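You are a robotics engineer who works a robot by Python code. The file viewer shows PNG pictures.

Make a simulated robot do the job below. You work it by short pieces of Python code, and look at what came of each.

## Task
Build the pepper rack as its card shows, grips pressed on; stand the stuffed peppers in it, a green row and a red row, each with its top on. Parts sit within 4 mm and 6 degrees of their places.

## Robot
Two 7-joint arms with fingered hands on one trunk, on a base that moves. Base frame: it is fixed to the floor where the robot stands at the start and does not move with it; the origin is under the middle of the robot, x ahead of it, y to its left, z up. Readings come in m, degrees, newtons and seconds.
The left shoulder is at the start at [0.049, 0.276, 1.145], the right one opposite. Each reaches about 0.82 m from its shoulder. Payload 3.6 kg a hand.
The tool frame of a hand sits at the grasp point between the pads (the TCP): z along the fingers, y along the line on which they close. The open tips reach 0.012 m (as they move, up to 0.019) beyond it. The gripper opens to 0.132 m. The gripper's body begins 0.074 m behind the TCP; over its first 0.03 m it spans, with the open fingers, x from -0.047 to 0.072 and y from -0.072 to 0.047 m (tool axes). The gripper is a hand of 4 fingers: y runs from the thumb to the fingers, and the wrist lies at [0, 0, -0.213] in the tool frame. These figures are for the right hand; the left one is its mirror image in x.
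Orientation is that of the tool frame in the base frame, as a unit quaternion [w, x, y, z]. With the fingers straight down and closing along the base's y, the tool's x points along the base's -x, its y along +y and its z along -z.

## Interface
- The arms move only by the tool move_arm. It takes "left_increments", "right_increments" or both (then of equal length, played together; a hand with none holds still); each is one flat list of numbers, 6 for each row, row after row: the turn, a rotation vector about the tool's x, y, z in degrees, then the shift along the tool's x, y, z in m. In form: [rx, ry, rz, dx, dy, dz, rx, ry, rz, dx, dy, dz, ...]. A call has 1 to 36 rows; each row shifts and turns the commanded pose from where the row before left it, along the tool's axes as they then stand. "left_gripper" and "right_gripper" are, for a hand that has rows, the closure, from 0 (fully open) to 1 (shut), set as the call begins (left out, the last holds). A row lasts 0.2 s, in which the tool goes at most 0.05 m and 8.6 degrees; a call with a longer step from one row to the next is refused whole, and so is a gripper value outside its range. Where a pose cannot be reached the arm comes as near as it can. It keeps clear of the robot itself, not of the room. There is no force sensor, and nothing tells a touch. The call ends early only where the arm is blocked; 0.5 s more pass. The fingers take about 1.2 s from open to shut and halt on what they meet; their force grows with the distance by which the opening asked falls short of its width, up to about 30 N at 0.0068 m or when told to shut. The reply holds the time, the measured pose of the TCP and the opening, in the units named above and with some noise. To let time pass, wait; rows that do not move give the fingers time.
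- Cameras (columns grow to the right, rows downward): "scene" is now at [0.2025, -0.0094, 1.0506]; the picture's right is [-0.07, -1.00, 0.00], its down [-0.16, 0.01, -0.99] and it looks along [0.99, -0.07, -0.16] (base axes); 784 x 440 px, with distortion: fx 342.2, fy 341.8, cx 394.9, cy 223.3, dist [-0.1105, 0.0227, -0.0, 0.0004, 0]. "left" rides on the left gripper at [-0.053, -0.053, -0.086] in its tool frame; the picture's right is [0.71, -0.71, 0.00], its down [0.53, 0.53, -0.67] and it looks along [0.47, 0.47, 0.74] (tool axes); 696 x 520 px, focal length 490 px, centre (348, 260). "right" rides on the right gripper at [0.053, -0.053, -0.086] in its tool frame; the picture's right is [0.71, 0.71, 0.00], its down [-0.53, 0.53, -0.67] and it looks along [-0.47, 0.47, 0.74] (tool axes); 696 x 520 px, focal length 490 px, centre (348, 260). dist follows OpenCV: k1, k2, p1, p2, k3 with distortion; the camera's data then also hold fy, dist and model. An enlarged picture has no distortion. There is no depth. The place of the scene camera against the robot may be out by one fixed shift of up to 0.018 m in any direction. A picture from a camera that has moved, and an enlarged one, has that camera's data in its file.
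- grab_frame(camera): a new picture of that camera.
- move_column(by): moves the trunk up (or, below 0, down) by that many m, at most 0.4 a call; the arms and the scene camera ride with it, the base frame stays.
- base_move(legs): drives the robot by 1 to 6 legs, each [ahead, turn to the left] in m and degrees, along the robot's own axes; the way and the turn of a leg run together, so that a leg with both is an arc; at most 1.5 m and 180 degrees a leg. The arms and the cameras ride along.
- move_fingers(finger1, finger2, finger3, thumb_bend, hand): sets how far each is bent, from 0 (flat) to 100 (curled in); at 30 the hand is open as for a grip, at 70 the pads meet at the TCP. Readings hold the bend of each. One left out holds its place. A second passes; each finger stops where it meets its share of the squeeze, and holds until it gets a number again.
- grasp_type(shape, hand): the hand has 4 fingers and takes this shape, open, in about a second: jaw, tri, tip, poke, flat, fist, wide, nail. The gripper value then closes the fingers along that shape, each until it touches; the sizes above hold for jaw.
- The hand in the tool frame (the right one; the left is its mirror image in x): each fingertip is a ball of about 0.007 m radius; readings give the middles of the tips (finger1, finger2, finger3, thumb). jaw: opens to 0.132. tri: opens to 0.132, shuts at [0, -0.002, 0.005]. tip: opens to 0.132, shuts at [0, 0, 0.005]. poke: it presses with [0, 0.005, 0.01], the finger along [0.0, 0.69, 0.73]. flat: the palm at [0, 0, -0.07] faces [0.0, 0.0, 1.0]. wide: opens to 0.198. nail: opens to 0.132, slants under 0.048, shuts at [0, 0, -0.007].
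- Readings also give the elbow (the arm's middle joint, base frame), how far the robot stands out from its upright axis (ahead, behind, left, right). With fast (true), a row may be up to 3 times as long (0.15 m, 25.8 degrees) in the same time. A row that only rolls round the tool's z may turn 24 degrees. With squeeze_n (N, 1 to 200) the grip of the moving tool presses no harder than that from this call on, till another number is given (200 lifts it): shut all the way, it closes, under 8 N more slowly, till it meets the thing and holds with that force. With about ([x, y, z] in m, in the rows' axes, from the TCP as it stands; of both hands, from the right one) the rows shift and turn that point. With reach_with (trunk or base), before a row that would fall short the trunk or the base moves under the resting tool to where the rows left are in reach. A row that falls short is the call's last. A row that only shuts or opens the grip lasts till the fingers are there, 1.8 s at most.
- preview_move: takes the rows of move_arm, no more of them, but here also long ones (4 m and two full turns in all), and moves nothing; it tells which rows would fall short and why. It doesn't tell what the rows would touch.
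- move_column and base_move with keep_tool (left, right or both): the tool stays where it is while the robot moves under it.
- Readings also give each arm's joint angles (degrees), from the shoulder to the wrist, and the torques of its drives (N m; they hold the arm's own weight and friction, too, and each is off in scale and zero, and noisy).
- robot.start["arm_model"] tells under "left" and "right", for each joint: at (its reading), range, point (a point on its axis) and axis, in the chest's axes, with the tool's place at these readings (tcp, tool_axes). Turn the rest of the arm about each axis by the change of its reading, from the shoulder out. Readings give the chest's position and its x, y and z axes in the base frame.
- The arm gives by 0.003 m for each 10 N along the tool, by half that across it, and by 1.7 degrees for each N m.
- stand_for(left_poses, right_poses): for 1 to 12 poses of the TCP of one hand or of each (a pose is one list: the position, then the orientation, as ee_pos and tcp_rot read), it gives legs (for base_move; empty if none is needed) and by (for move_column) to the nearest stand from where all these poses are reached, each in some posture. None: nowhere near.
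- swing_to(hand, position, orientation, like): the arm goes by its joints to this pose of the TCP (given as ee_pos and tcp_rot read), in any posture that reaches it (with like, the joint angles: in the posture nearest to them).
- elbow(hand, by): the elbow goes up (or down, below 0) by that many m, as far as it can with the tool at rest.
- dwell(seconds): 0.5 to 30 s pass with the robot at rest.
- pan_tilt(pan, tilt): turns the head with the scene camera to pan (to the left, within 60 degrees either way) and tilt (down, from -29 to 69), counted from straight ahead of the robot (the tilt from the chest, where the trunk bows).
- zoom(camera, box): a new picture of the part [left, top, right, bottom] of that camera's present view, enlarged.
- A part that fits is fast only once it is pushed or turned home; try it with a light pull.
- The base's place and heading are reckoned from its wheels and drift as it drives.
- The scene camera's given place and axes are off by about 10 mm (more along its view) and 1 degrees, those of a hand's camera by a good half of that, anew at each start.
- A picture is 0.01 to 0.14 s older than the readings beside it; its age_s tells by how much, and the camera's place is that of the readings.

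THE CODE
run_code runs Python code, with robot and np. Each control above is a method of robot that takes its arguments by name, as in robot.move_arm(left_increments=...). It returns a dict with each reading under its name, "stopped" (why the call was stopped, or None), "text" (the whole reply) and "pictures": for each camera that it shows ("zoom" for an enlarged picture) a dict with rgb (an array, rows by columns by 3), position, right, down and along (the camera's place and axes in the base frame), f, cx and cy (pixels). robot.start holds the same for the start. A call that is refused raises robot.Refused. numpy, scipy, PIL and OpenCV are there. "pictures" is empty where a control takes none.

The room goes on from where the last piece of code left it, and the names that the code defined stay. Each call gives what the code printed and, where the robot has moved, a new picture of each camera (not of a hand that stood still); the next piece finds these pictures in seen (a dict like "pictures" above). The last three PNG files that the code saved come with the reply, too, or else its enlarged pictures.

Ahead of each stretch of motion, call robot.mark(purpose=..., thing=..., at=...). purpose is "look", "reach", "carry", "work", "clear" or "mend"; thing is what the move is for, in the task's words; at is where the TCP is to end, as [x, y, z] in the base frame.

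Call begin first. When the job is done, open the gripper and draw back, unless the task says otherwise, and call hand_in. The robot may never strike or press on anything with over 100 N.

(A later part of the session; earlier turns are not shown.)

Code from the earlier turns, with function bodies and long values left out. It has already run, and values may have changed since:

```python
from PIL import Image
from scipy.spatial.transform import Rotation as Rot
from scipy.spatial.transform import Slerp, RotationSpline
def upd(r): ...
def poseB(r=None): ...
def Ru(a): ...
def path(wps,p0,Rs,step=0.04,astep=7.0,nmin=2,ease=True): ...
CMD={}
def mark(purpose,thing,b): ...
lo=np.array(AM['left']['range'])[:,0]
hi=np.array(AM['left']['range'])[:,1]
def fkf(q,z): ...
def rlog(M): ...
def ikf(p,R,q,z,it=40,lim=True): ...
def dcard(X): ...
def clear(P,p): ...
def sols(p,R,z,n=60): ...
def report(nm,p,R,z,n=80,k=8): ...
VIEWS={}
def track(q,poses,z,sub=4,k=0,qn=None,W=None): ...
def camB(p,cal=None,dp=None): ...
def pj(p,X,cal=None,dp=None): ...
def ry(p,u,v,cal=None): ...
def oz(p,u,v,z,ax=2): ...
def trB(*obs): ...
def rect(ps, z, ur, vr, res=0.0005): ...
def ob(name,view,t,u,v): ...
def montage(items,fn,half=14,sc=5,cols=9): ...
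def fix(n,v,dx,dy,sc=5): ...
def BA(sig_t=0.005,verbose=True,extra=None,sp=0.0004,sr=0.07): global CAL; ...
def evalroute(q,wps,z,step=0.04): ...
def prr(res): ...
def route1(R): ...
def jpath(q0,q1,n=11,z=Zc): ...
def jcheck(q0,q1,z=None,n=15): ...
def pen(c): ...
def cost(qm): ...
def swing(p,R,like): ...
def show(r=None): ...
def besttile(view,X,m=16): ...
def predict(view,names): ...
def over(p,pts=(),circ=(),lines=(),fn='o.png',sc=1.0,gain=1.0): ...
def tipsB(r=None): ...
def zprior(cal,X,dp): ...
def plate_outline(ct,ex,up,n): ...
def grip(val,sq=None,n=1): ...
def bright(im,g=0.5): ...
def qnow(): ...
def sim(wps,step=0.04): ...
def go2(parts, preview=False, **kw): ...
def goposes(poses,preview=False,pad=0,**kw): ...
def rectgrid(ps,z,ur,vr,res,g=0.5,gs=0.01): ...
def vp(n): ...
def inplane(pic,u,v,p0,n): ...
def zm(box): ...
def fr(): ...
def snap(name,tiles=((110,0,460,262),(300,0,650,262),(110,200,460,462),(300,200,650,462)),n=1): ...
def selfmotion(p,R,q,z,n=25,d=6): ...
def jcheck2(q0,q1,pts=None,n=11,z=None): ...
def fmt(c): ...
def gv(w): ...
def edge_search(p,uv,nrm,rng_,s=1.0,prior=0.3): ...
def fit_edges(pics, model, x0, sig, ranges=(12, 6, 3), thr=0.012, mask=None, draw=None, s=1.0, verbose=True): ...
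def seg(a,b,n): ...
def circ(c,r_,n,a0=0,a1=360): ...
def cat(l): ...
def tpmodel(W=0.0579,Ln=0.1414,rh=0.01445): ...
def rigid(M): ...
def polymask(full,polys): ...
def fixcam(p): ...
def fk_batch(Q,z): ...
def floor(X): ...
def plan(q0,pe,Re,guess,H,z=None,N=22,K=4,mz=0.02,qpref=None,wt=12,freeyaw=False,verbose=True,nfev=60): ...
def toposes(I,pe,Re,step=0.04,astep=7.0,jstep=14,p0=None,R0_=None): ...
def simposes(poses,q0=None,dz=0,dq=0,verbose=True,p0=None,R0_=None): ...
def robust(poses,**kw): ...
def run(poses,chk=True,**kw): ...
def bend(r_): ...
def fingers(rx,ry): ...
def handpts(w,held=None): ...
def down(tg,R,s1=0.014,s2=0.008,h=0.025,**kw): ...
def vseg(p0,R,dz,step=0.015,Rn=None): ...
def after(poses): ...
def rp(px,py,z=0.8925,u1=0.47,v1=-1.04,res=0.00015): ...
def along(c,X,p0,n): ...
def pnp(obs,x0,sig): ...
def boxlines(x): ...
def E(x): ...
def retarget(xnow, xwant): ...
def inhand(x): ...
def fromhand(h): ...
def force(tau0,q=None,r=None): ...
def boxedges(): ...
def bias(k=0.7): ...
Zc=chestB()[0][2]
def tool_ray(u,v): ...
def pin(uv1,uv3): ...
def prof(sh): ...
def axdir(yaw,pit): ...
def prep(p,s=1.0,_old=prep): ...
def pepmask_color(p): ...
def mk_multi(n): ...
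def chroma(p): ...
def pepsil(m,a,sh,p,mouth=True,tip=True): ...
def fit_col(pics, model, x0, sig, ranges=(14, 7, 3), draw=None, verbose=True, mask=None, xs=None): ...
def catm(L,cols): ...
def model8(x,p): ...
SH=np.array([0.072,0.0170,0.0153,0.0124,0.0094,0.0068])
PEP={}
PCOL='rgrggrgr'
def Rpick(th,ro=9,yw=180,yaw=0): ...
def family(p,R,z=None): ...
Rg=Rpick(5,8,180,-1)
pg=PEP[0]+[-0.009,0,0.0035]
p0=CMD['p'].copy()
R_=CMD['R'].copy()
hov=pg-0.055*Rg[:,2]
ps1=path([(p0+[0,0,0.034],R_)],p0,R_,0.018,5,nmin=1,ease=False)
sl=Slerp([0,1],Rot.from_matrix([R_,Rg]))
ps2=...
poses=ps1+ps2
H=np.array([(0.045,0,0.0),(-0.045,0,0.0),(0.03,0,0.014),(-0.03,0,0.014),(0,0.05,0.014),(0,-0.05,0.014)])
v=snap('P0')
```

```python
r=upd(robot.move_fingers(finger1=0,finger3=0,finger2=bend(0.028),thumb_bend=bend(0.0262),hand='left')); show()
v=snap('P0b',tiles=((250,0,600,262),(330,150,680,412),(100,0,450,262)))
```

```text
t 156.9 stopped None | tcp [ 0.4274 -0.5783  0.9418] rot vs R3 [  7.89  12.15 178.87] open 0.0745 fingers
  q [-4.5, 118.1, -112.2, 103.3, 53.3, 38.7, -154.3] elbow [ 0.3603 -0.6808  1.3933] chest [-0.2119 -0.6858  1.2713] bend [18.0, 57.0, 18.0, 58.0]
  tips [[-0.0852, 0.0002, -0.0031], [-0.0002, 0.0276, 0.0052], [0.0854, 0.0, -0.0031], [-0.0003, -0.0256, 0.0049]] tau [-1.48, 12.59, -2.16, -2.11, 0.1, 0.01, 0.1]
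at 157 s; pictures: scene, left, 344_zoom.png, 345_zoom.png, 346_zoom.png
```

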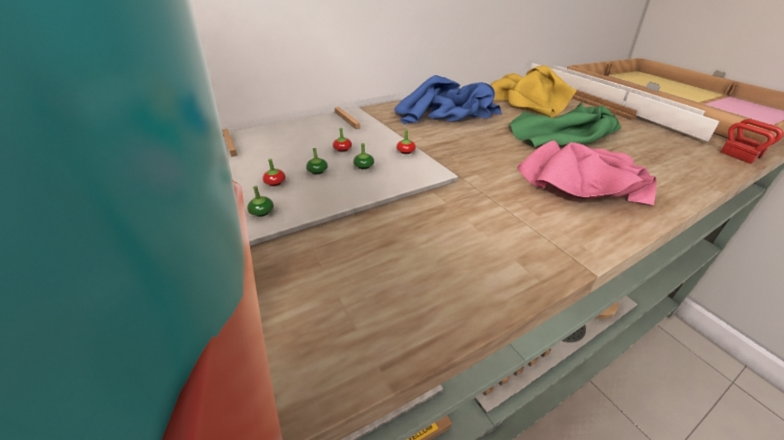

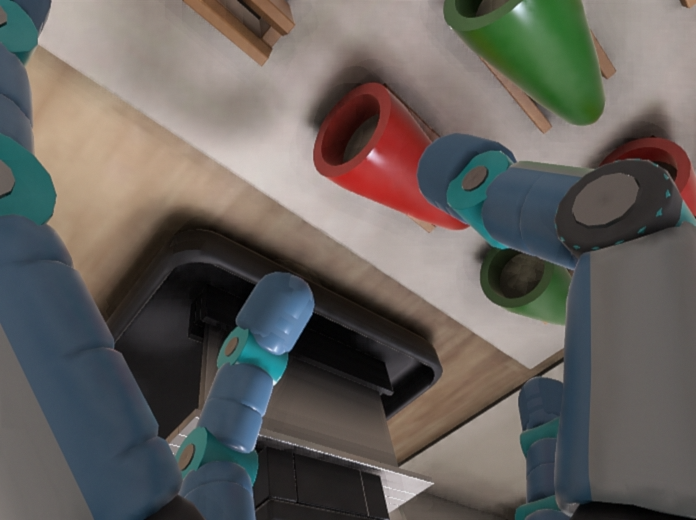

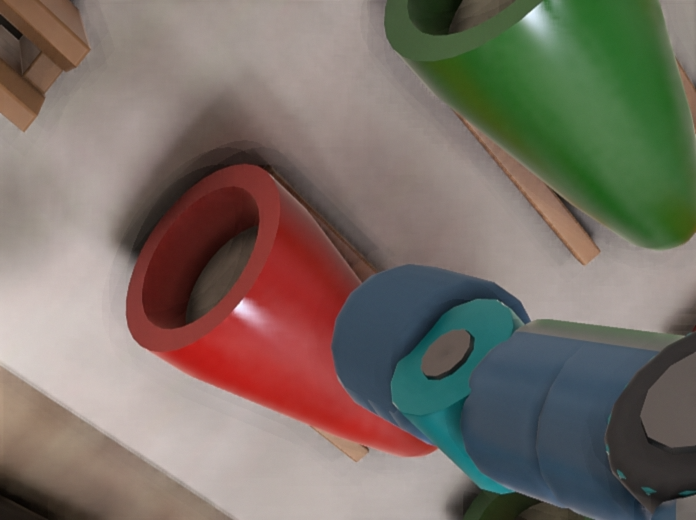

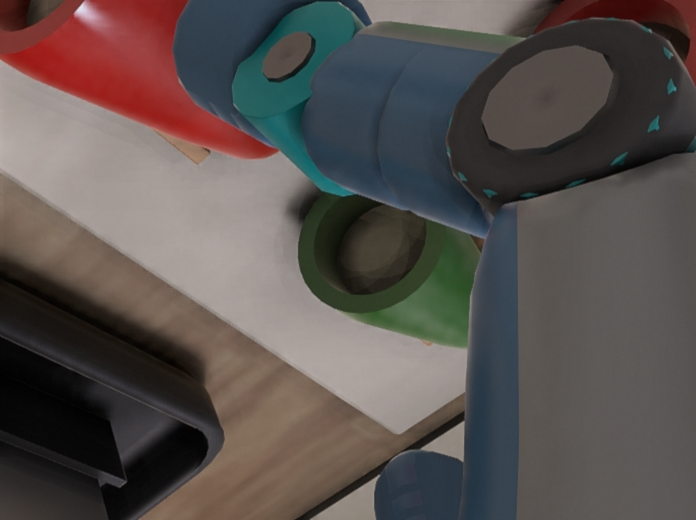

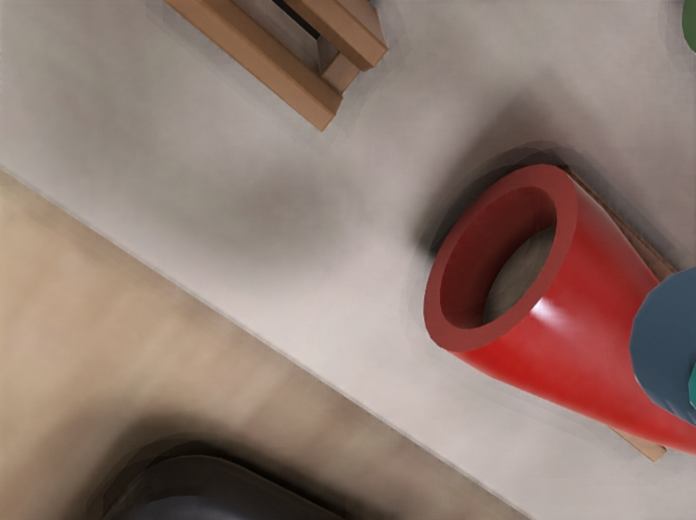

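```python
def modelP(ids,shfree=False):
    n=len(ids)
    def model(x,p):
        sh=SH if not shfree else x[3*n+2:3*n+8]
        L=[pepsil(np.r_[x[3*k:3*k+2],x[3*n]],axdir(x[3*k+2],x[3*n+1]),sh,p) for k in range(n)]
        return catm(L,[PCOL[i] for i in ids])
    return model
ids=[0,1,4]; pics=vp('P0')+VIEWS['P0b']['tiles'][:2]
x0=np.r_[np.concatenate([np.r_[PEP[i][:2],0] for i in ids]),0.885,9,SH]; sig=np.r_[[0.006,0.006,4]*3,0.001,1.5,0.001,[0.0008]*5]
x,sd,e=fit_col(pics,modelP(ids,True),x0,sig,ranges=(40,25,12,5),draw=[(pics[0],'m1.png',1.8),(pics[-2],'m2.png',1.5)])
print(np.array(robot.preview_move(left_increments=[0.]*6).get('left_fingertips',[])))
```

```text
fit [ 0.4272 -0.5879  0.5029  0.4279 -0.6468  0.5747  0.3262 -0.5884 -0.1536  0.8849  9.2091  0.0745  0.0169  0.0153  0.0124  0.0094  0.0068] 
 sd [0.0004 0.0002 0.0895 0.0005 0.0002 0.1217 0.0011 0.0002 0.1394 0.001  0.2838 0.0006 0.0001 0.0001 0.0001 0.0001 0.0001] n 610 inl 501 med 0.56
[]
at 157 s; pictures: scene, m1.png, m2.png
```

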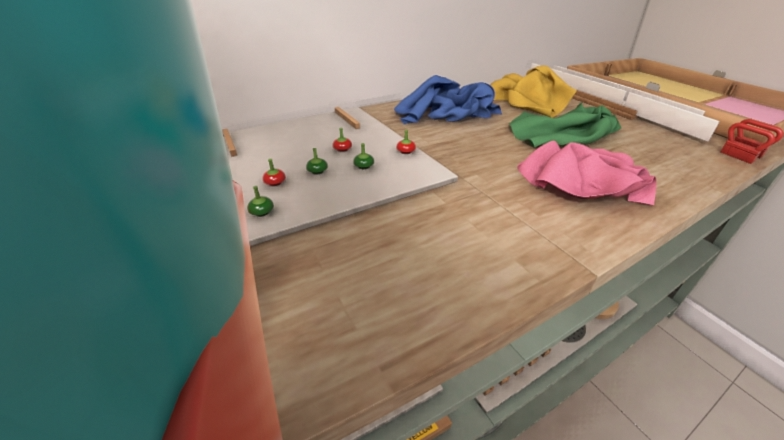

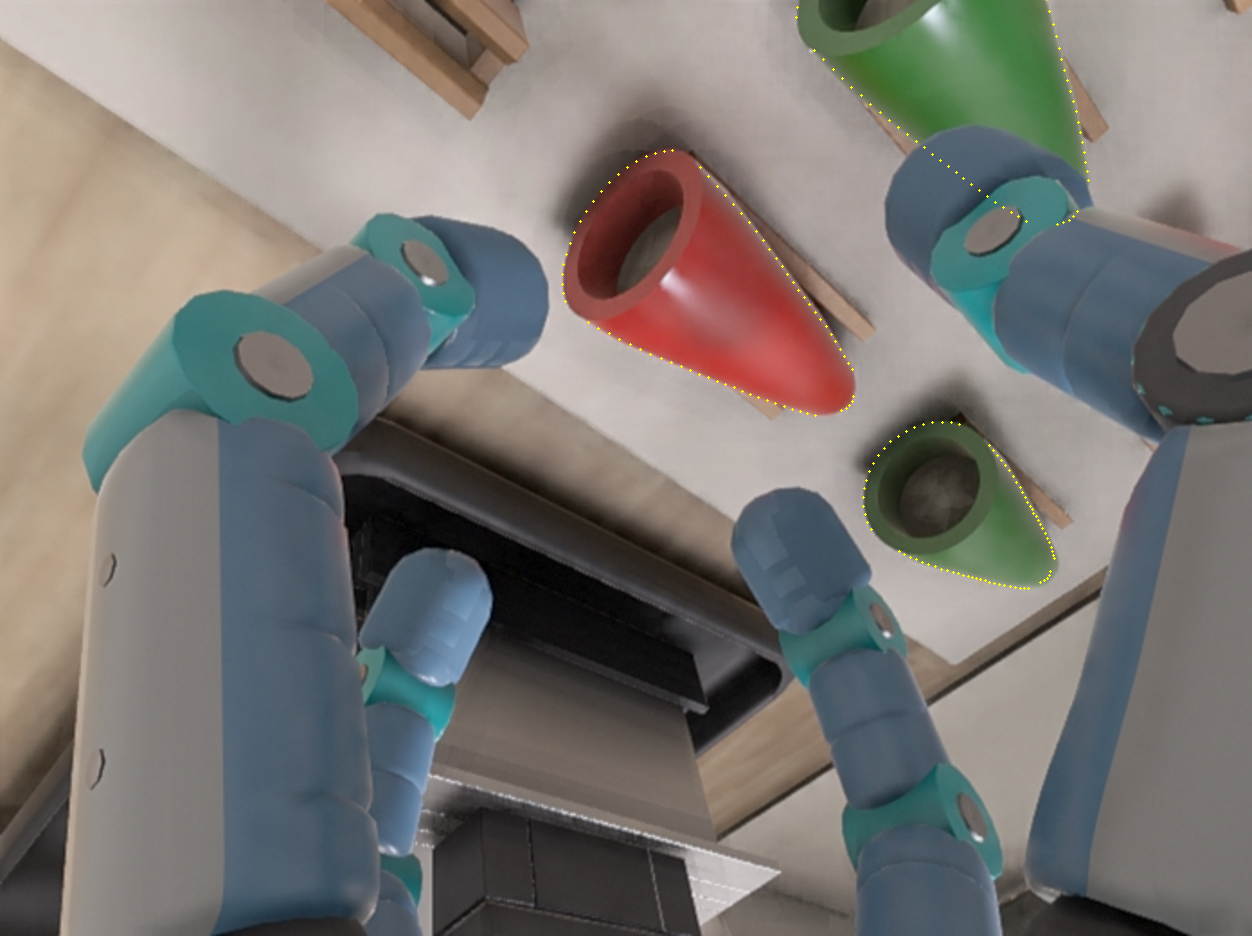

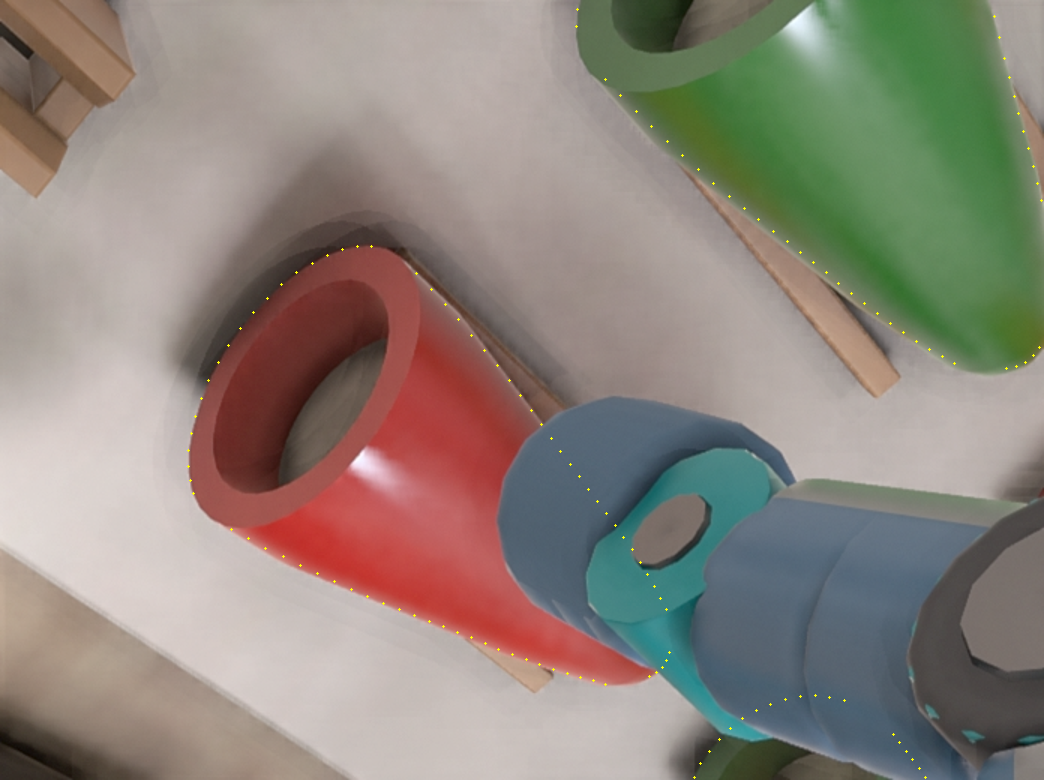

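```python
SH=np.array([0.0735,0.0169,0.0153,0.0124,0.0094,0.0068])
PEP[0]=np.r_[x[0:2],0.885];PEP[1]=np.r_[x[3:5],0.885];PEP[4]=np.r_[x[6:8],0.885]
Rg=Rpick(3,8,180,0.5); pin=PEP[0]+0.009*axdir(0.5,9.2)+[0,0,0.0005]; pg=pin-0.005*Rg[:,2]
print(pg,bias())
go2([([(pg-0.026*Rg[:,2]-bias(),Rg)],0.012,4)],squeeze_n=3)
v=snap('P0c',tiles=((200,50,550,312),(330,0,680,262)))
print(tipsB())
```

```text
[ 0.4186 -0.5873  0.889 ] [ 0.0009  0.0007 -0.0005]
t 158.0 stopped None | tcp [ 0.4195 -0.5826  0.9133] rot vs R3 [  -4.55  -11.9  -179.06] open 0.0839 fingers
  q [-2.5, 114.7, -112.8, 104.8, 62.7, 34.4, -162.0] elbow [ 0.3676 -0.6795  1.3791] chest [-0.212  -0.6857  1.2713] bend [8.0, 57.0, 10.0, 58.0]
  tips [[-0.0932, 0.0, -0.01], [-0.0002, 0.0276, 0.0052], [0.0933, 0.0004, -0.0081], [-0.0003, -0.0256, 0.0049]] tau [-1.36, 12.52, -2.2, -1.91, 0.09, 0.01, 0.06]
  err [ 0.0006  0.0017 -0.0019] [ 0.4  -0.07 -0.23]
[[ 0.5131 -0.5808  0.9184]
 [ 0.4191 -0.556   0.9045]
 [ 0.3268 -0.5816  0.926 ]
 [ 0.4199 -0.6087  0.9118]]
at 158 s; pictures: scene, left, 352_zoom.png, 353_zoom.png
```

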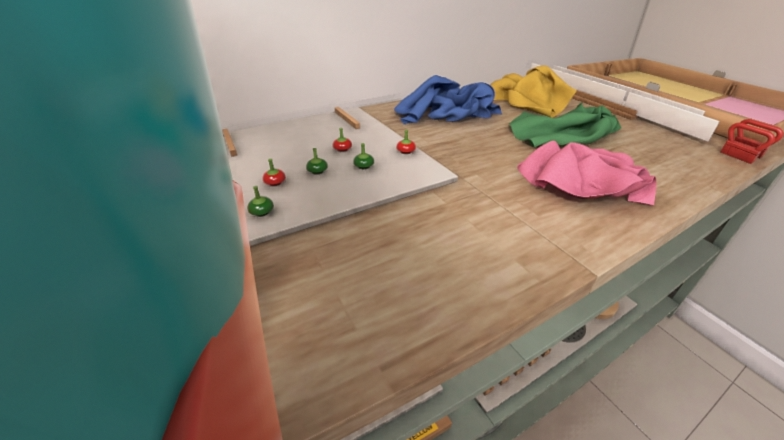

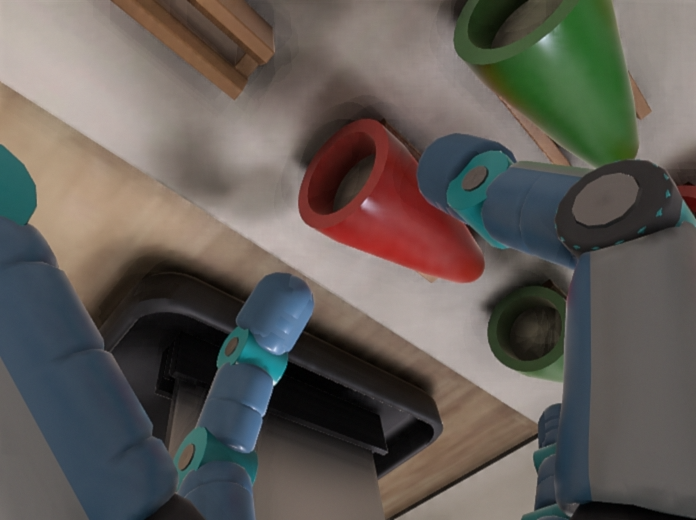

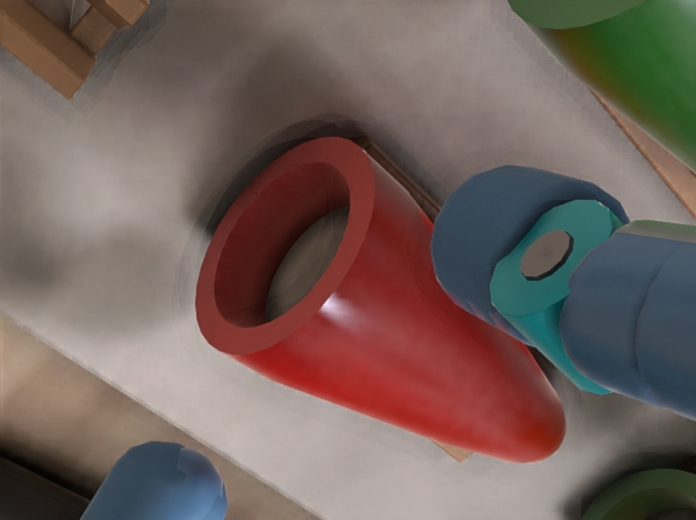

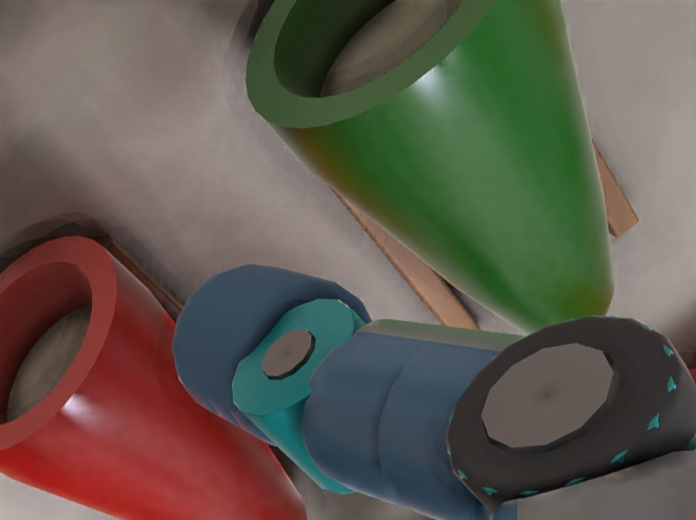

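```python
r=robot.grab_frame(camera='left'); print(r['text'][:900])
pics=vp('P0c')
x,sd,e=fit_col(pics,modelP([0,1]),np.r_[PEP[0][:2],0.5,PEP[1][:2],0.5,0.885,9.2],np.r_[[0.004,0.004,3]*2,0.0005,1],ranges=(20,10,5))
```

```text
taken
fit [ 0.4267 -0.5884  0.7988  0.4286 -0.6491 -1.6104  0.8856  8.6094] 
 sd [0.0001 0.0001 0.0863 0.0002 0.0001 0.1062 0.0002 0.1546] n 222 inl 181 med 0.58
at 158 s; pictures: none, as the robot has not moved
```

```python
PEP[0]=np.array([0.4268,-0.5882,0.8852])
pin=PEP[0]+0.009*axdir(0.5,9.2)+[0,0,0.0005]; pg=pin-0.005*Rg[:,2]
go2([([(pg-0.015*Rg[:,2]-bias(),Rg)],0.008,4)])
print(tipsB())
```

```text
t 158.9 stopped None | tcp [ 0.4194 -0.5852  0.9032] rot vs R3 [  -4.59  -12.08 -179.05] open 0.0833 fingers
  q [-2.2, 113.1, -112.5, 103.9, 63.9, 33.8, -162.6] elbow [ 0.3665 -0.6804  1.3698] chest [-0.212  -0.6857  1.2713] bend [9.0, 57.0, 8.0, 58.0]
  tips [[-0.0941, 0.0002, -0.0082], [-0.0002, 0.0276, 0.0052], [0.0937, 0.0005, -0.0084], [-0.0003, -0.0256, 0.0049]] tau [-1.02, 11.98, -1.75, -1.79, 0.17, -0.06, 0.01]
  err [ 0.0006  0.0011 -0.0017] [ 0.29 -0.04 -0.22]
[[ 0.5137 -0.5834  0.9064]
 [ 0.419  -0.5585  0.8943]
 [ 0.3262 -0.584   0.9163]
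 [ 0.4197 -0.6112  0.9018]]
at 159 s; pictures: scene, left
```

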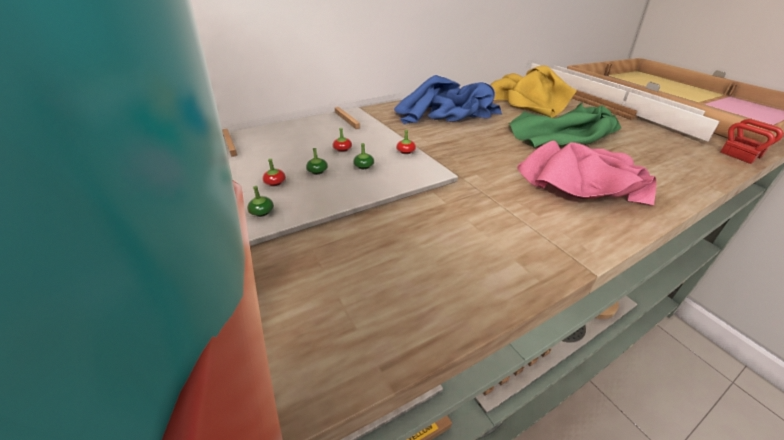

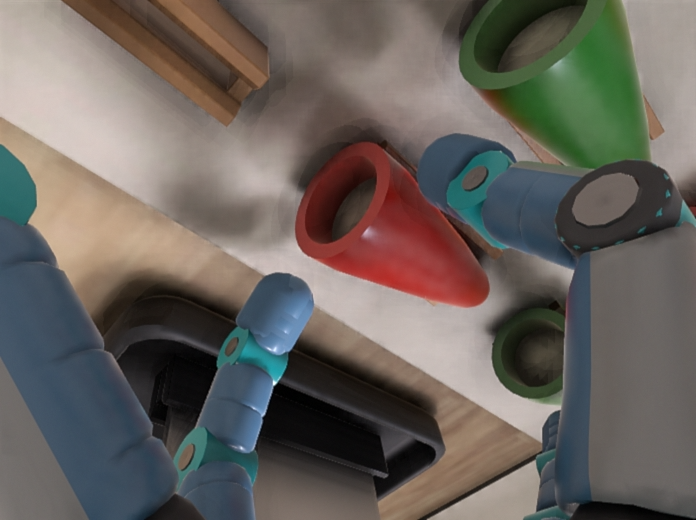

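```python
p=VIEWS['P0b']['tiles'][2]
Image.fromarray(bright(p['rgb'],0.7)[:200,130:430]).resize((1200,800),Image.BICUBIC).save('m1.png')
ps=[VIEWS['P0b']['full']]
Image.fromarray(np.hstack([rectgrid([VIEWS['P0']['full']],0.889,(0.44,0.52),(-0.63,-0.55),0.00015),rectgrid([VIEWS['P0c']['full']],0.889,(0.44,0.52),(-0.63,-0.55),0.00015)])).save('m2.png')
```

```text
at 159 s; pictures: m1.png, m2.png
```

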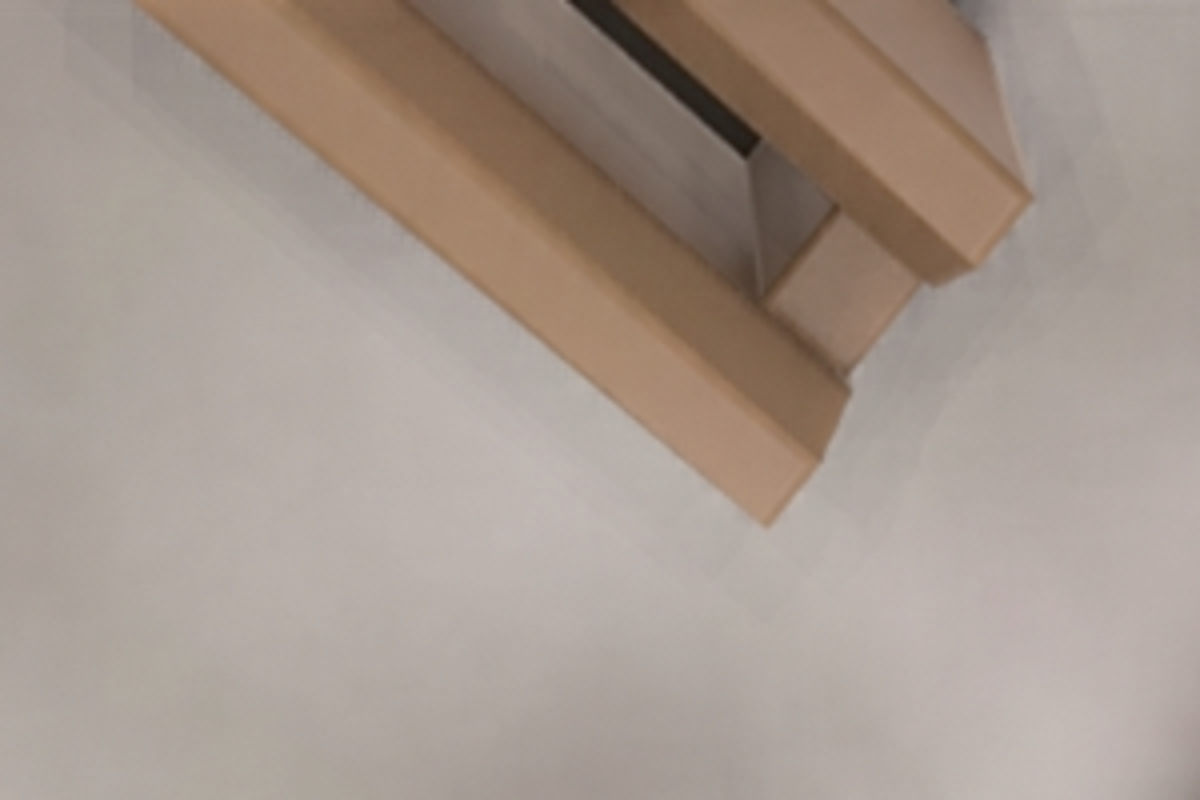

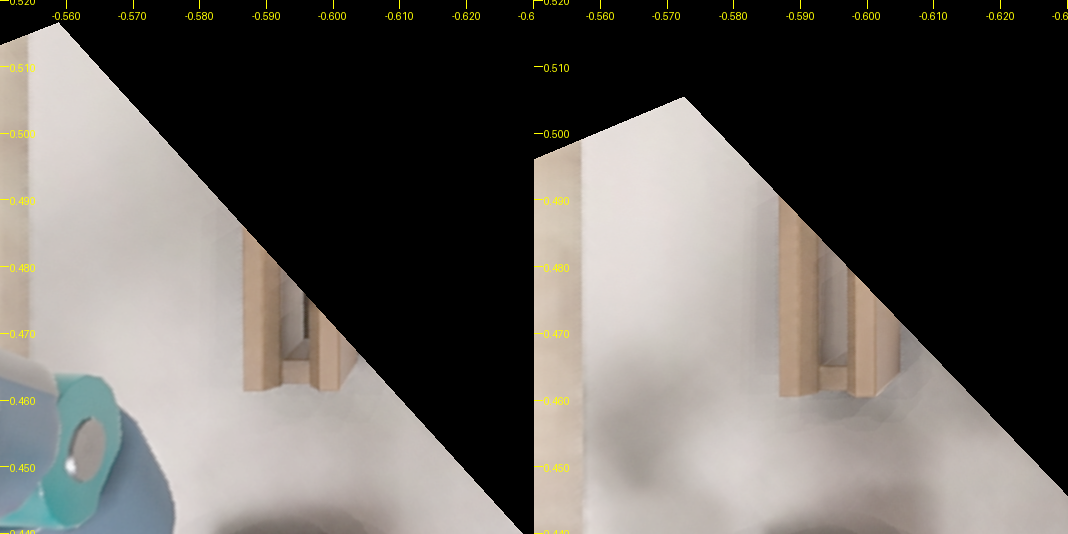

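```python
r=upd(robot.move_fingers(finger1=0,finger3=28,hand='left')); show(); print(tipsB())
```

```text
t 160.2 stopped None | tcp [ 0.4195 -0.5851  0.9033] rot vs R3 [  -4.55  -11.9  -179.06] open 0.0828 fingers
  q [-2.2, 113.1, -112.5, 103.9, 63.9, 33.7, -162.6] elbow [ 0.3665 -0.6804  1.3698] chest [-0.2119 -0.6858  1.2713] bend [10.0, 57.0, 13.0, 58.0]
  tips [[-0.0921, 0.0002, -0.0079], [-0.0002, 0.0276, 0.0052], [0.0899, -0.0007, -0.005], [-0.0003, -0.0256, 0.0049]] tau [-1.63, 12.36, -2.17, -1.82, 0.1, 0.01, 0.01]
[[ 0.5119 -0.5834  0.9064]
 [ 0.4191 -0.5584  0.8945]
 [ 0.33   -0.5856  0.9129]
 [ 0.4198 -0.6111  0.9018]]
at 160 s; pictures: scene
```

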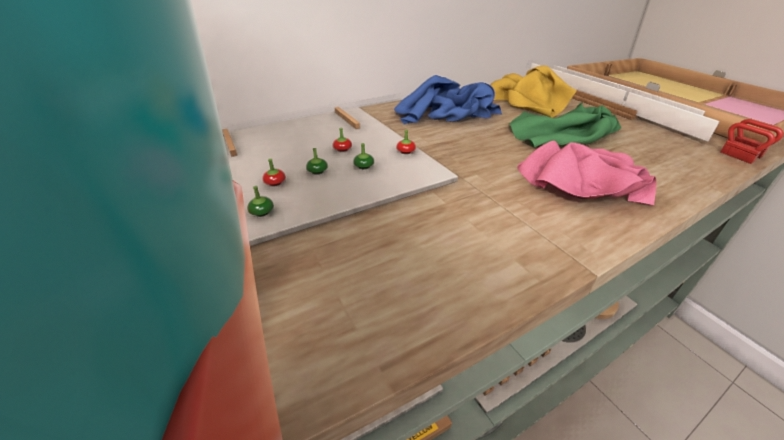

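```python
Rg=Rpick(2.5,8,180,2.5); pg=pin-0.005*Rg[:,2]
go2([([(pg-0.0125*Rg[:,2]-bias(),Rg)],0.001,0.7)],squeeze_n=20)
print(tipsB())
```

```text
t 162.5 stopped None | tcp [ 0.4198 -0.587   0.8954] rot vs R3 [  -3.7   -12.29 -176.93] open 0.087 fingers
  q [-2.0, 111.8, -112.5, 103.9, 67.3, 33.2, -163.6] elbow [ 0.3684 -0.6791  1.3662] chest [-0.2119 -0.6858  1.2713] bend [5.0, 57.0, 28.0, 58.0]
  tips [[-0.0967, 0.0002, -0.0108], [-0.0002, 0.0276, 0.0052], [0.0753, -0.0001, 0.0035], [-0.0003, -0.0256, 0.0049]] tau [-1.56, 12.19, -2.34, -1.46, 0.15, -0.02, 0.01]
  err [0.0015 0.001  0.0002] [ 0.11  0.07 -0.07]
[[ 0.5167 -0.5812  0.9017]
 [ 0.4185 -0.5604  0.8865]
 [ 0.3445 -0.5907  0.8953]
 [ 0.4211 -0.613   0.894 ]]
at 163 s; pictures: scene, left
```

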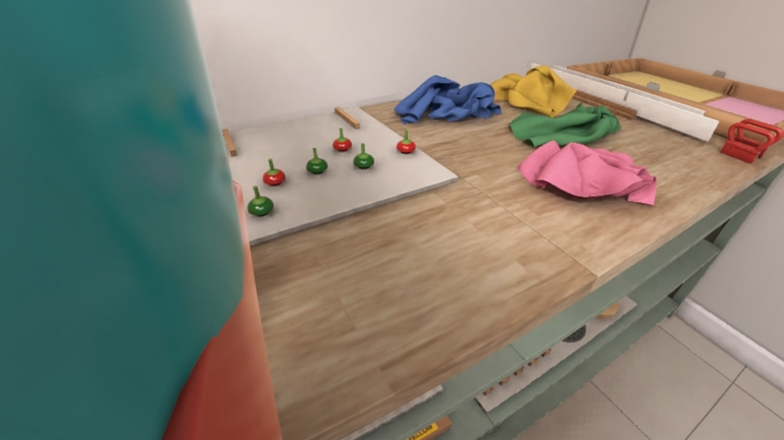

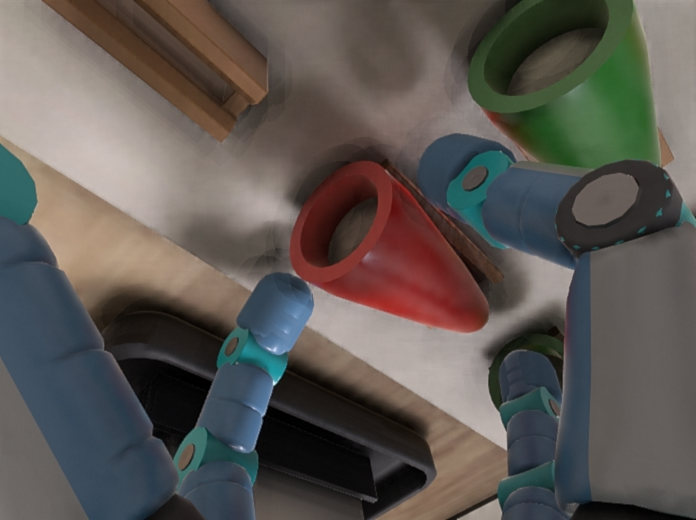

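```python
def bias(k=0.7):
    fr(); return k*np.clip(CMD['est']-CMD['p'],-0.004,0.004)
print(bias(1))
v=snap('P0d',tiles=((200,90,550,352),))
x,sd,e=fit_col(vp('P0d'),modelP([0]),np.r_[PEP[0][:2],0.5,0.885,9.2],np.r_[0.004,0.004,3,0.0005,1],ranges=(20,10,5))
print(CMD['est'])
```

```text
[0.0008 0.0004 0.0005]
fit [ 0.4278 -0.5891  0.3298  0.8875  9.1733] 
 sd [0.0001 0.0002 0.1481 0.0003 0.2054] n 110 inl 105 med 0.38
[ 0.4191 -0.5875  0.8958]
at 163 s; pictures: 364_zoom.png
```

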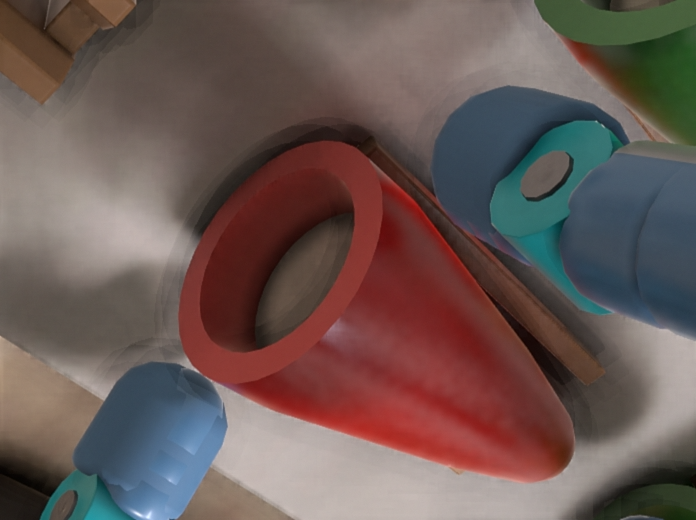

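```python
go2([([(pg+[0,0,0.0003]-bias(),Rg)],0.004,4)],squeeze_n=8)
r=upd(robot.move_fingers(finger2=bend(0.0205),thumb_bend=bend(0.0205),hand='left')); show(); print(tipsB())
v=snap('P0e',tiles=((200,90,550,352),))
```

```text
t 163.2 stopped None | tcp [ 0.4159 -0.5863  0.8899] rot vs R3 [  -3.84  -12.09 -177.06] open 0.0871 fingers
  q [-1.9, 110.9, -112.5, 103.7, 68.7, 32.9, -164.8] elbow [ 0.3735 -0.6788  1.3615] chest [-0.212  -0.6857  1.2713] bend [5.0, 57.0, 28.0, 58.0]
  tips [[-0.0967, 0.0002, -0.0108], [-0.0002, 0.0276, 0.0052], [0.0753, -0.0001, 0.0035], [-0.0003, -0.0256, 0.0049]] tau [-1.07, 12.49, -2.11, -1.15, 0.15, -0.06, 0.02]
  err [-0.0017  0.0016  0.0008] [ 0.23  0.15 -0.19]
t 164.5 stopped None | tcp [ 0.4158 -0.5865  0.8902] rot vs R3 [  -3.49  -12.15 -176.95] open 0.086 fingers
  q [-1.9, 110.9, -112.5, 103.8, 68.7, 32.9, -164.9] elbow [ 0.3695 -0.6764  1.3595] chest [-0.212  -0.6857  1.2713] bend [5.0, 60.0, 28.0, 61.0]
  tips [[-0.0967, 0.0002, -0.0108], [-0.0006, 0.0223, 0.0055], [0.0753, -0.0001, 0.0035], [0.0006, -0.0212, 0.0045]] tau [-1.62, 12.13, -2.11, -1.52, 0.07, -0.02, 0.0]
[[ 0.5127 -0.5807  0.8968]
 [ 0.4151 -0.5652  0.8817]
 [ 0.3405 -0.5903  0.8899]
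 [ 0.416  -0.6081  0.8886]]
at 164 s; pictures: scene, left, 369_zoom.png
```

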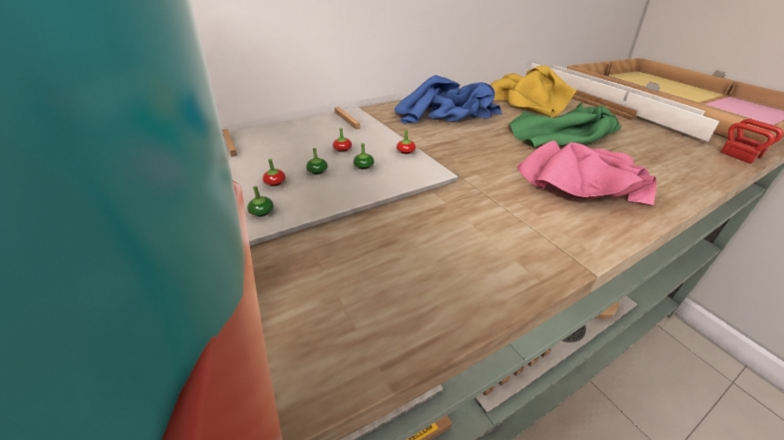

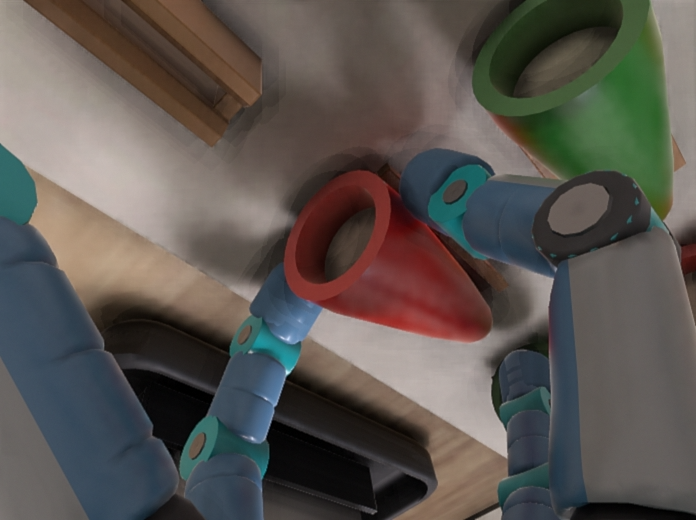

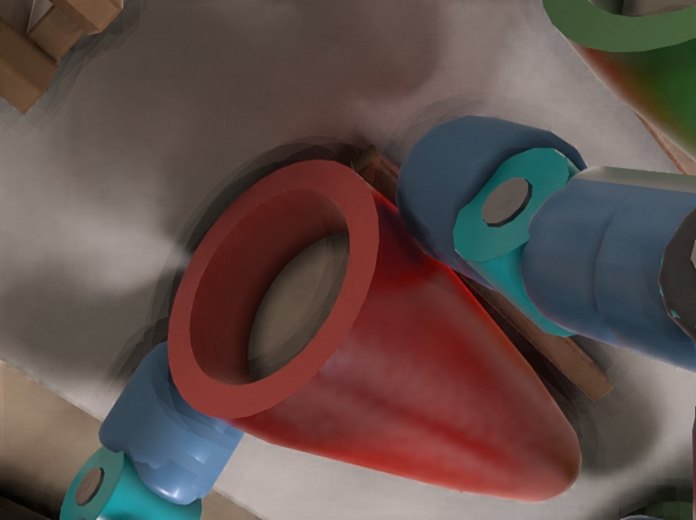

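```python
def pepfit(name,col,m0,a0,sig=(0.004,0.004,0.004,0.15,0.15),ranges=(30,15,6),draw=True,sh=None):
    sh=SH if sh is None else sh
    a0=np.array(a0,float); a0/=np.linalg.norm(a0); e1=np.cross(a0,[0.3,1,0.1]); e1/=np.linalg.norm(e1); e2=np.cross(a0,e1)
    def ax(x): a_=a0+x[3]*e1+x[4]*e2; return a_/np.linalg.norm(a_)
    def model(x,p): return catm([pepsil(x[:3],ax(x),sh,p)],col)
    pics=vp(name) if isinstance(name,str) else name
    x,sd,e=fit_col(pics,model,np.r_[m0,0,0],sig,ranges=ranges,draw=[(pics[-1],'m1.png',1.2)] if draw else None,verbose=False)
    m,a_=x[:3],ax(x); R=poseB()[1]; t=CMD['est']
    print('mouth',m,'axis',a_.round(3),'tilt',np.degrees(np.arccos(-a_[2])).round(1),'| tool: mouth',(R.T@(m-t)),'axis',(R.T@a_).round(3),'n',len(e),'med',np.median(np.abs(e)).round(2),'sd',sd.round(4))
    return m,a_
m0,a0=pepfit('P0e','r',PEP[0]+[0,0.001,0],axdir(0.5,9.2),draw=False)
mark('carry','red pepper',[0.39,-0.39,0.955])
go2([([(CMD['p']+[-0.002,0,0.016],Rg)],0.004,4)],squeeze_n=2)
v=snap('P0f',tiles=((200,90,550,352),))
```

```text
mouth [ 0.4263 -0.5866  0.8867] axis [-0.986 -0.032 -0.162] tilt 80.7 | tool: mouth [-0.0097  0.0003  0.003 ] axis [0.979 0.038 0.201] n 102 med 0.56 sd [0.0001 0.0001 0.0002 0.003  0.0022]
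t 165.8 stopped None | tcp [ 0.4166 -0.5867  0.9059] rot vs R3 [  -3.66  -12.11 -176.95] open 0.0885 fingers
  q [-2.4, 113.9, -112.4, 105.5, 66.2, 33.3, -163.2] elbow [ 0.3687 -0.6772  1.3738] chest [-0.2119 -0.6857  1.2713] bend [0.0, 61.0, 28.0, 61.0]
  tips [[-0.0983, 0.0, -0.0131], [-0.0006, 0.0223, 0.0055], [0.0753, -0.0001, 0.0035], [0.0006, -0.0222, 0.0045]] tau [-1.96, 12.07, -1.95, -1.3, 0.01, -0.02, 0.11]
  err [0.001  0.0012 0.0008] [ 0.22  0.05 -0.07]
at 166 s; pictures: scene, left, 373_zoom.png
```

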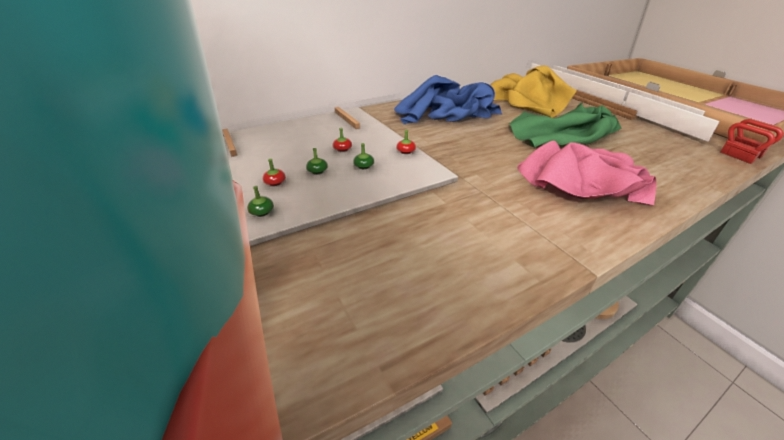

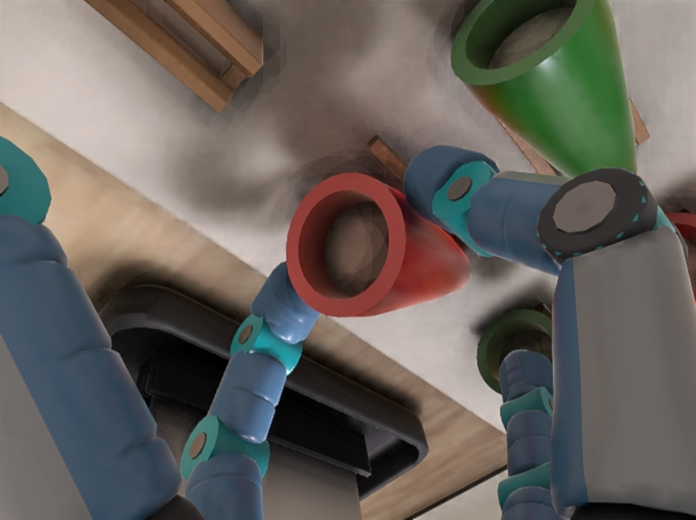

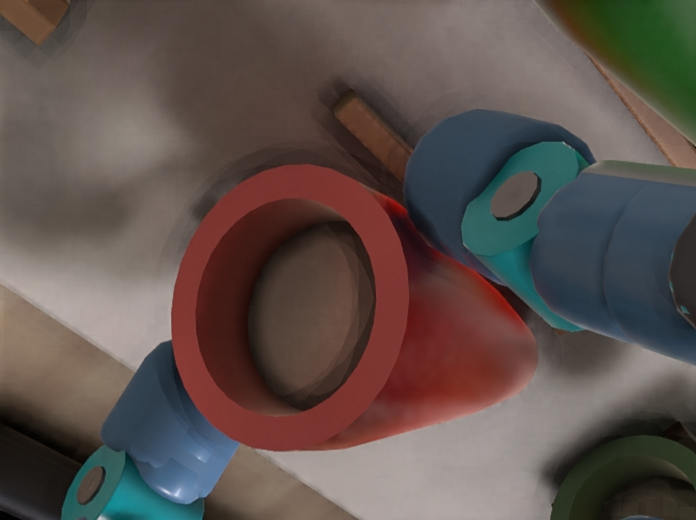

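```python
def pepsil(m,a,sh,p,mouth=True,tip=True):
    C=camB(p)[0]; s,r,dr=prof(sh); c=m+s[:,None]*a; w=c-C; wa=w@a; wp=w-wa[:,None]*a; n=np.linalg.norm(wp,axis=1); e1=wp/n[:,None]; e2=np.cross(a,e1)
    co0=(dr*wa-r)/n; co=np.clip(co0,-0.999,0.999); si=np.sqrt(1-co**2); P=[];T=[];N=[]
    for sg in (1,-1):
        e=co[:,None]*e1+sg*si[:,None]*e2; X=c+r[:,None]*e; P.append(X); T.append(X+0.001*(a+dr[:,None]*e)); N.append(X+0.001*(e-dr[:,None]*a))
    if mouth:
        vis=mouth=='far' or (mouth is True and (m-C)@a>0.0)
        t=np.radians(np.linspace(-100,100,32)+(0 if vis else 180)) if vis else np.radians(np.linspace(-70,70,32)+180)
        e=np.cos(t)[:,None]*e1[0]+np.sin(t)[:,None]*e2[0]; et=np.cross(a,e); X=m+sh[1]*e; P.append(X); T.append(X+0.001*et); N.append(X+(0.001*e if vis else 0)-0.001*a)
    if tip:
        rt=0.005; ct=m+(sh[0]-rt)*a; w=ct-C; w/=np.linalg.norm(w); f1=a-w*(a@w); f1/=np.linalg.norm(f1); f2=np.cross(w,f1); t=np.radians(np.linspace(-30,30,5))[:,None]
        d=np.cos(t)*f1+np.sin(t)*f2; X=ct+rt*d; P.append(X); T.append(X+0.001*(-np.sin(t)*f1+np.cos(t)*f2)); N.append(X+0.001*d)
    return np.vstack(P),np.vstack(T),np.vstack(N)
a_=axdir(1,26); m,a_=pepfit('P0f','r',CMD['est']+0.0035*Rg[:,2]-0.0098*a_,a_)
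print('tip',m+0.0735*a_)
```

```text
mouth [ 0.4251 -0.5877  0.9067] axis [-0.865 -0.069 -0.497] tilt 60.2 | tool: mouth [-0.0083 -0.0012 -0.0003] axis [0.844 0.04  0.534] n 125 med 0.56 sd [0.0001 0.0001 0.0002 0.0017 0.0019]
tip [ 0.3615 -0.5928  0.8702]
at 166 s; pictures: m1.png
```

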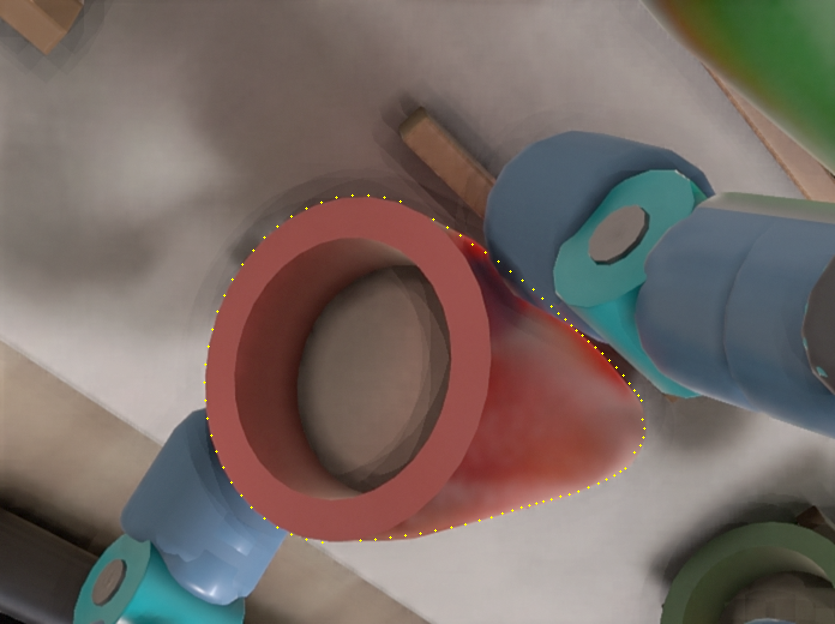

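```python
wps=[(np.array([0.407,-0.588,0.922]),Rpick(4,5,180,3)),(np.array([0.392,-0.589,0.936]),Rpick(5,1,180,4)),(np.array([0.386,-0.589,0.952]),Rpick(5,0,180,5))]
poses=path(wps,CMD['p'],CMD['R'],0.009,3,ease=False); robust(poses)
run(poses); v=snap('P0g',tiles=((200,40,550,302),))
```

```text
sim n 7 [  -6.  124. -105.  117.   50.   23. -146.] mar 7 dq 3 err 0.0 clr [0.103 0.132 0.048]
  sim n 7 [  -2.  124. -108.  116.   49.   22. -146.] mar 7 dq 4 err 0.0001 clr [0.106 0.132 0.046]
  sim n 7 [  -9.  125. -102.  117.   52.   24. -147.] mar 7 dq 3 err 0.0 clr [0.099 0.132 0.05 ]
t 167.8 stopped None | tcp [ 0.3862 -0.5855  0.9527] rot vs R3 [  -7.73   -0.26 -174.91] open 0.0885 fingers
  q [-6.1, 125.0, -105.6, 116.4, 49.7, 23.9, -146.4] elbow [ 0.3423 -0.6878  1.4309] chest [-0.2118 -0.6857  1.2713] bend [0.0, 61.0, 28.0, 61.0]
  tips [[-0.0983, 0.0, -0.0131], [-0.0006, 0.0223, 0.0055], [0.0753, -0.0001, 0.0035], [0.0006, -0.0222, 0.0045]] tau [-1.44, 11.56, -1.43, -1.51, 0.0, 0.01, 0.08]
  err [0.0002 0.0035 0.0007] [ 0.04  0.06 -0.08]
at 168 s; pictures: scene, left, 378_zoom.png
```

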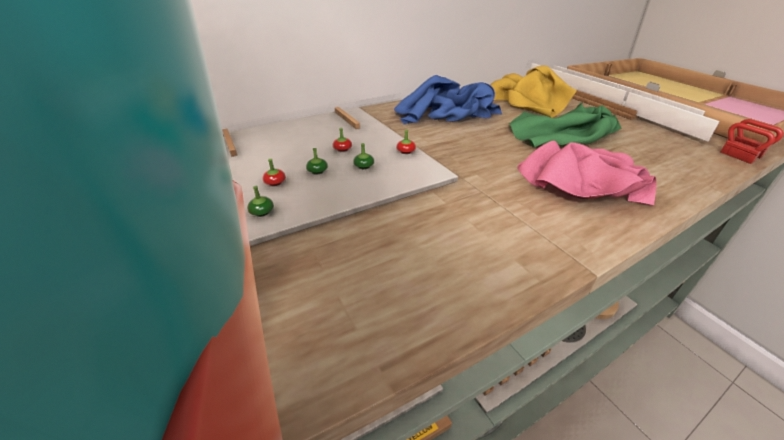

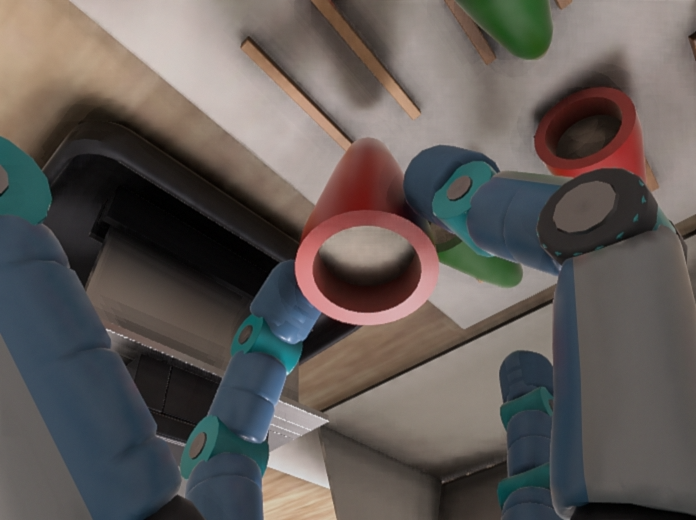

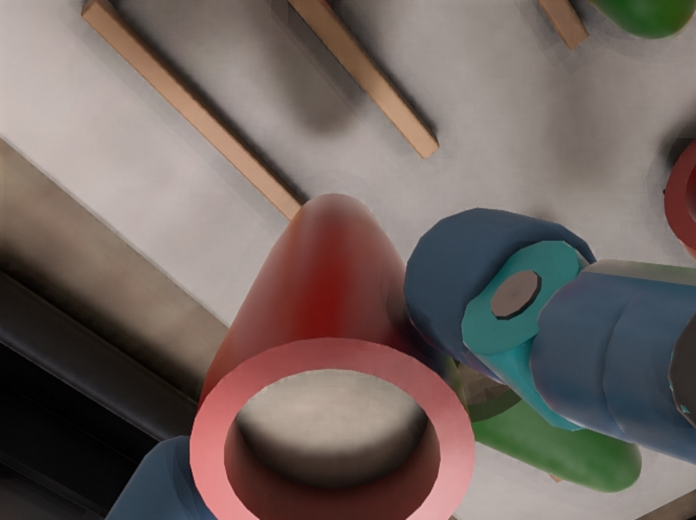

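```python
PB=(215,115,515,339)
v=snap('P0g',tiles=(PB,)); R=poseB()[1]
m,a_=pepfit('P0g','r',CMD['est']+R@[0.001,0,-0.005],R@[0.05,0,1])
```

```text
mouth [ 0.3859 -0.5871  0.9561] axis [-0.205  0.04  -0.978] tilt 12.1 | tool: mouth [ 0.     -0.001  -0.0031] axis [0.114 0.057 0.992] n 107 med 0.59 sd [0.0001 0.0001 0.0001 0.002  0.0015]
at 168 s; pictures: m1.png
```

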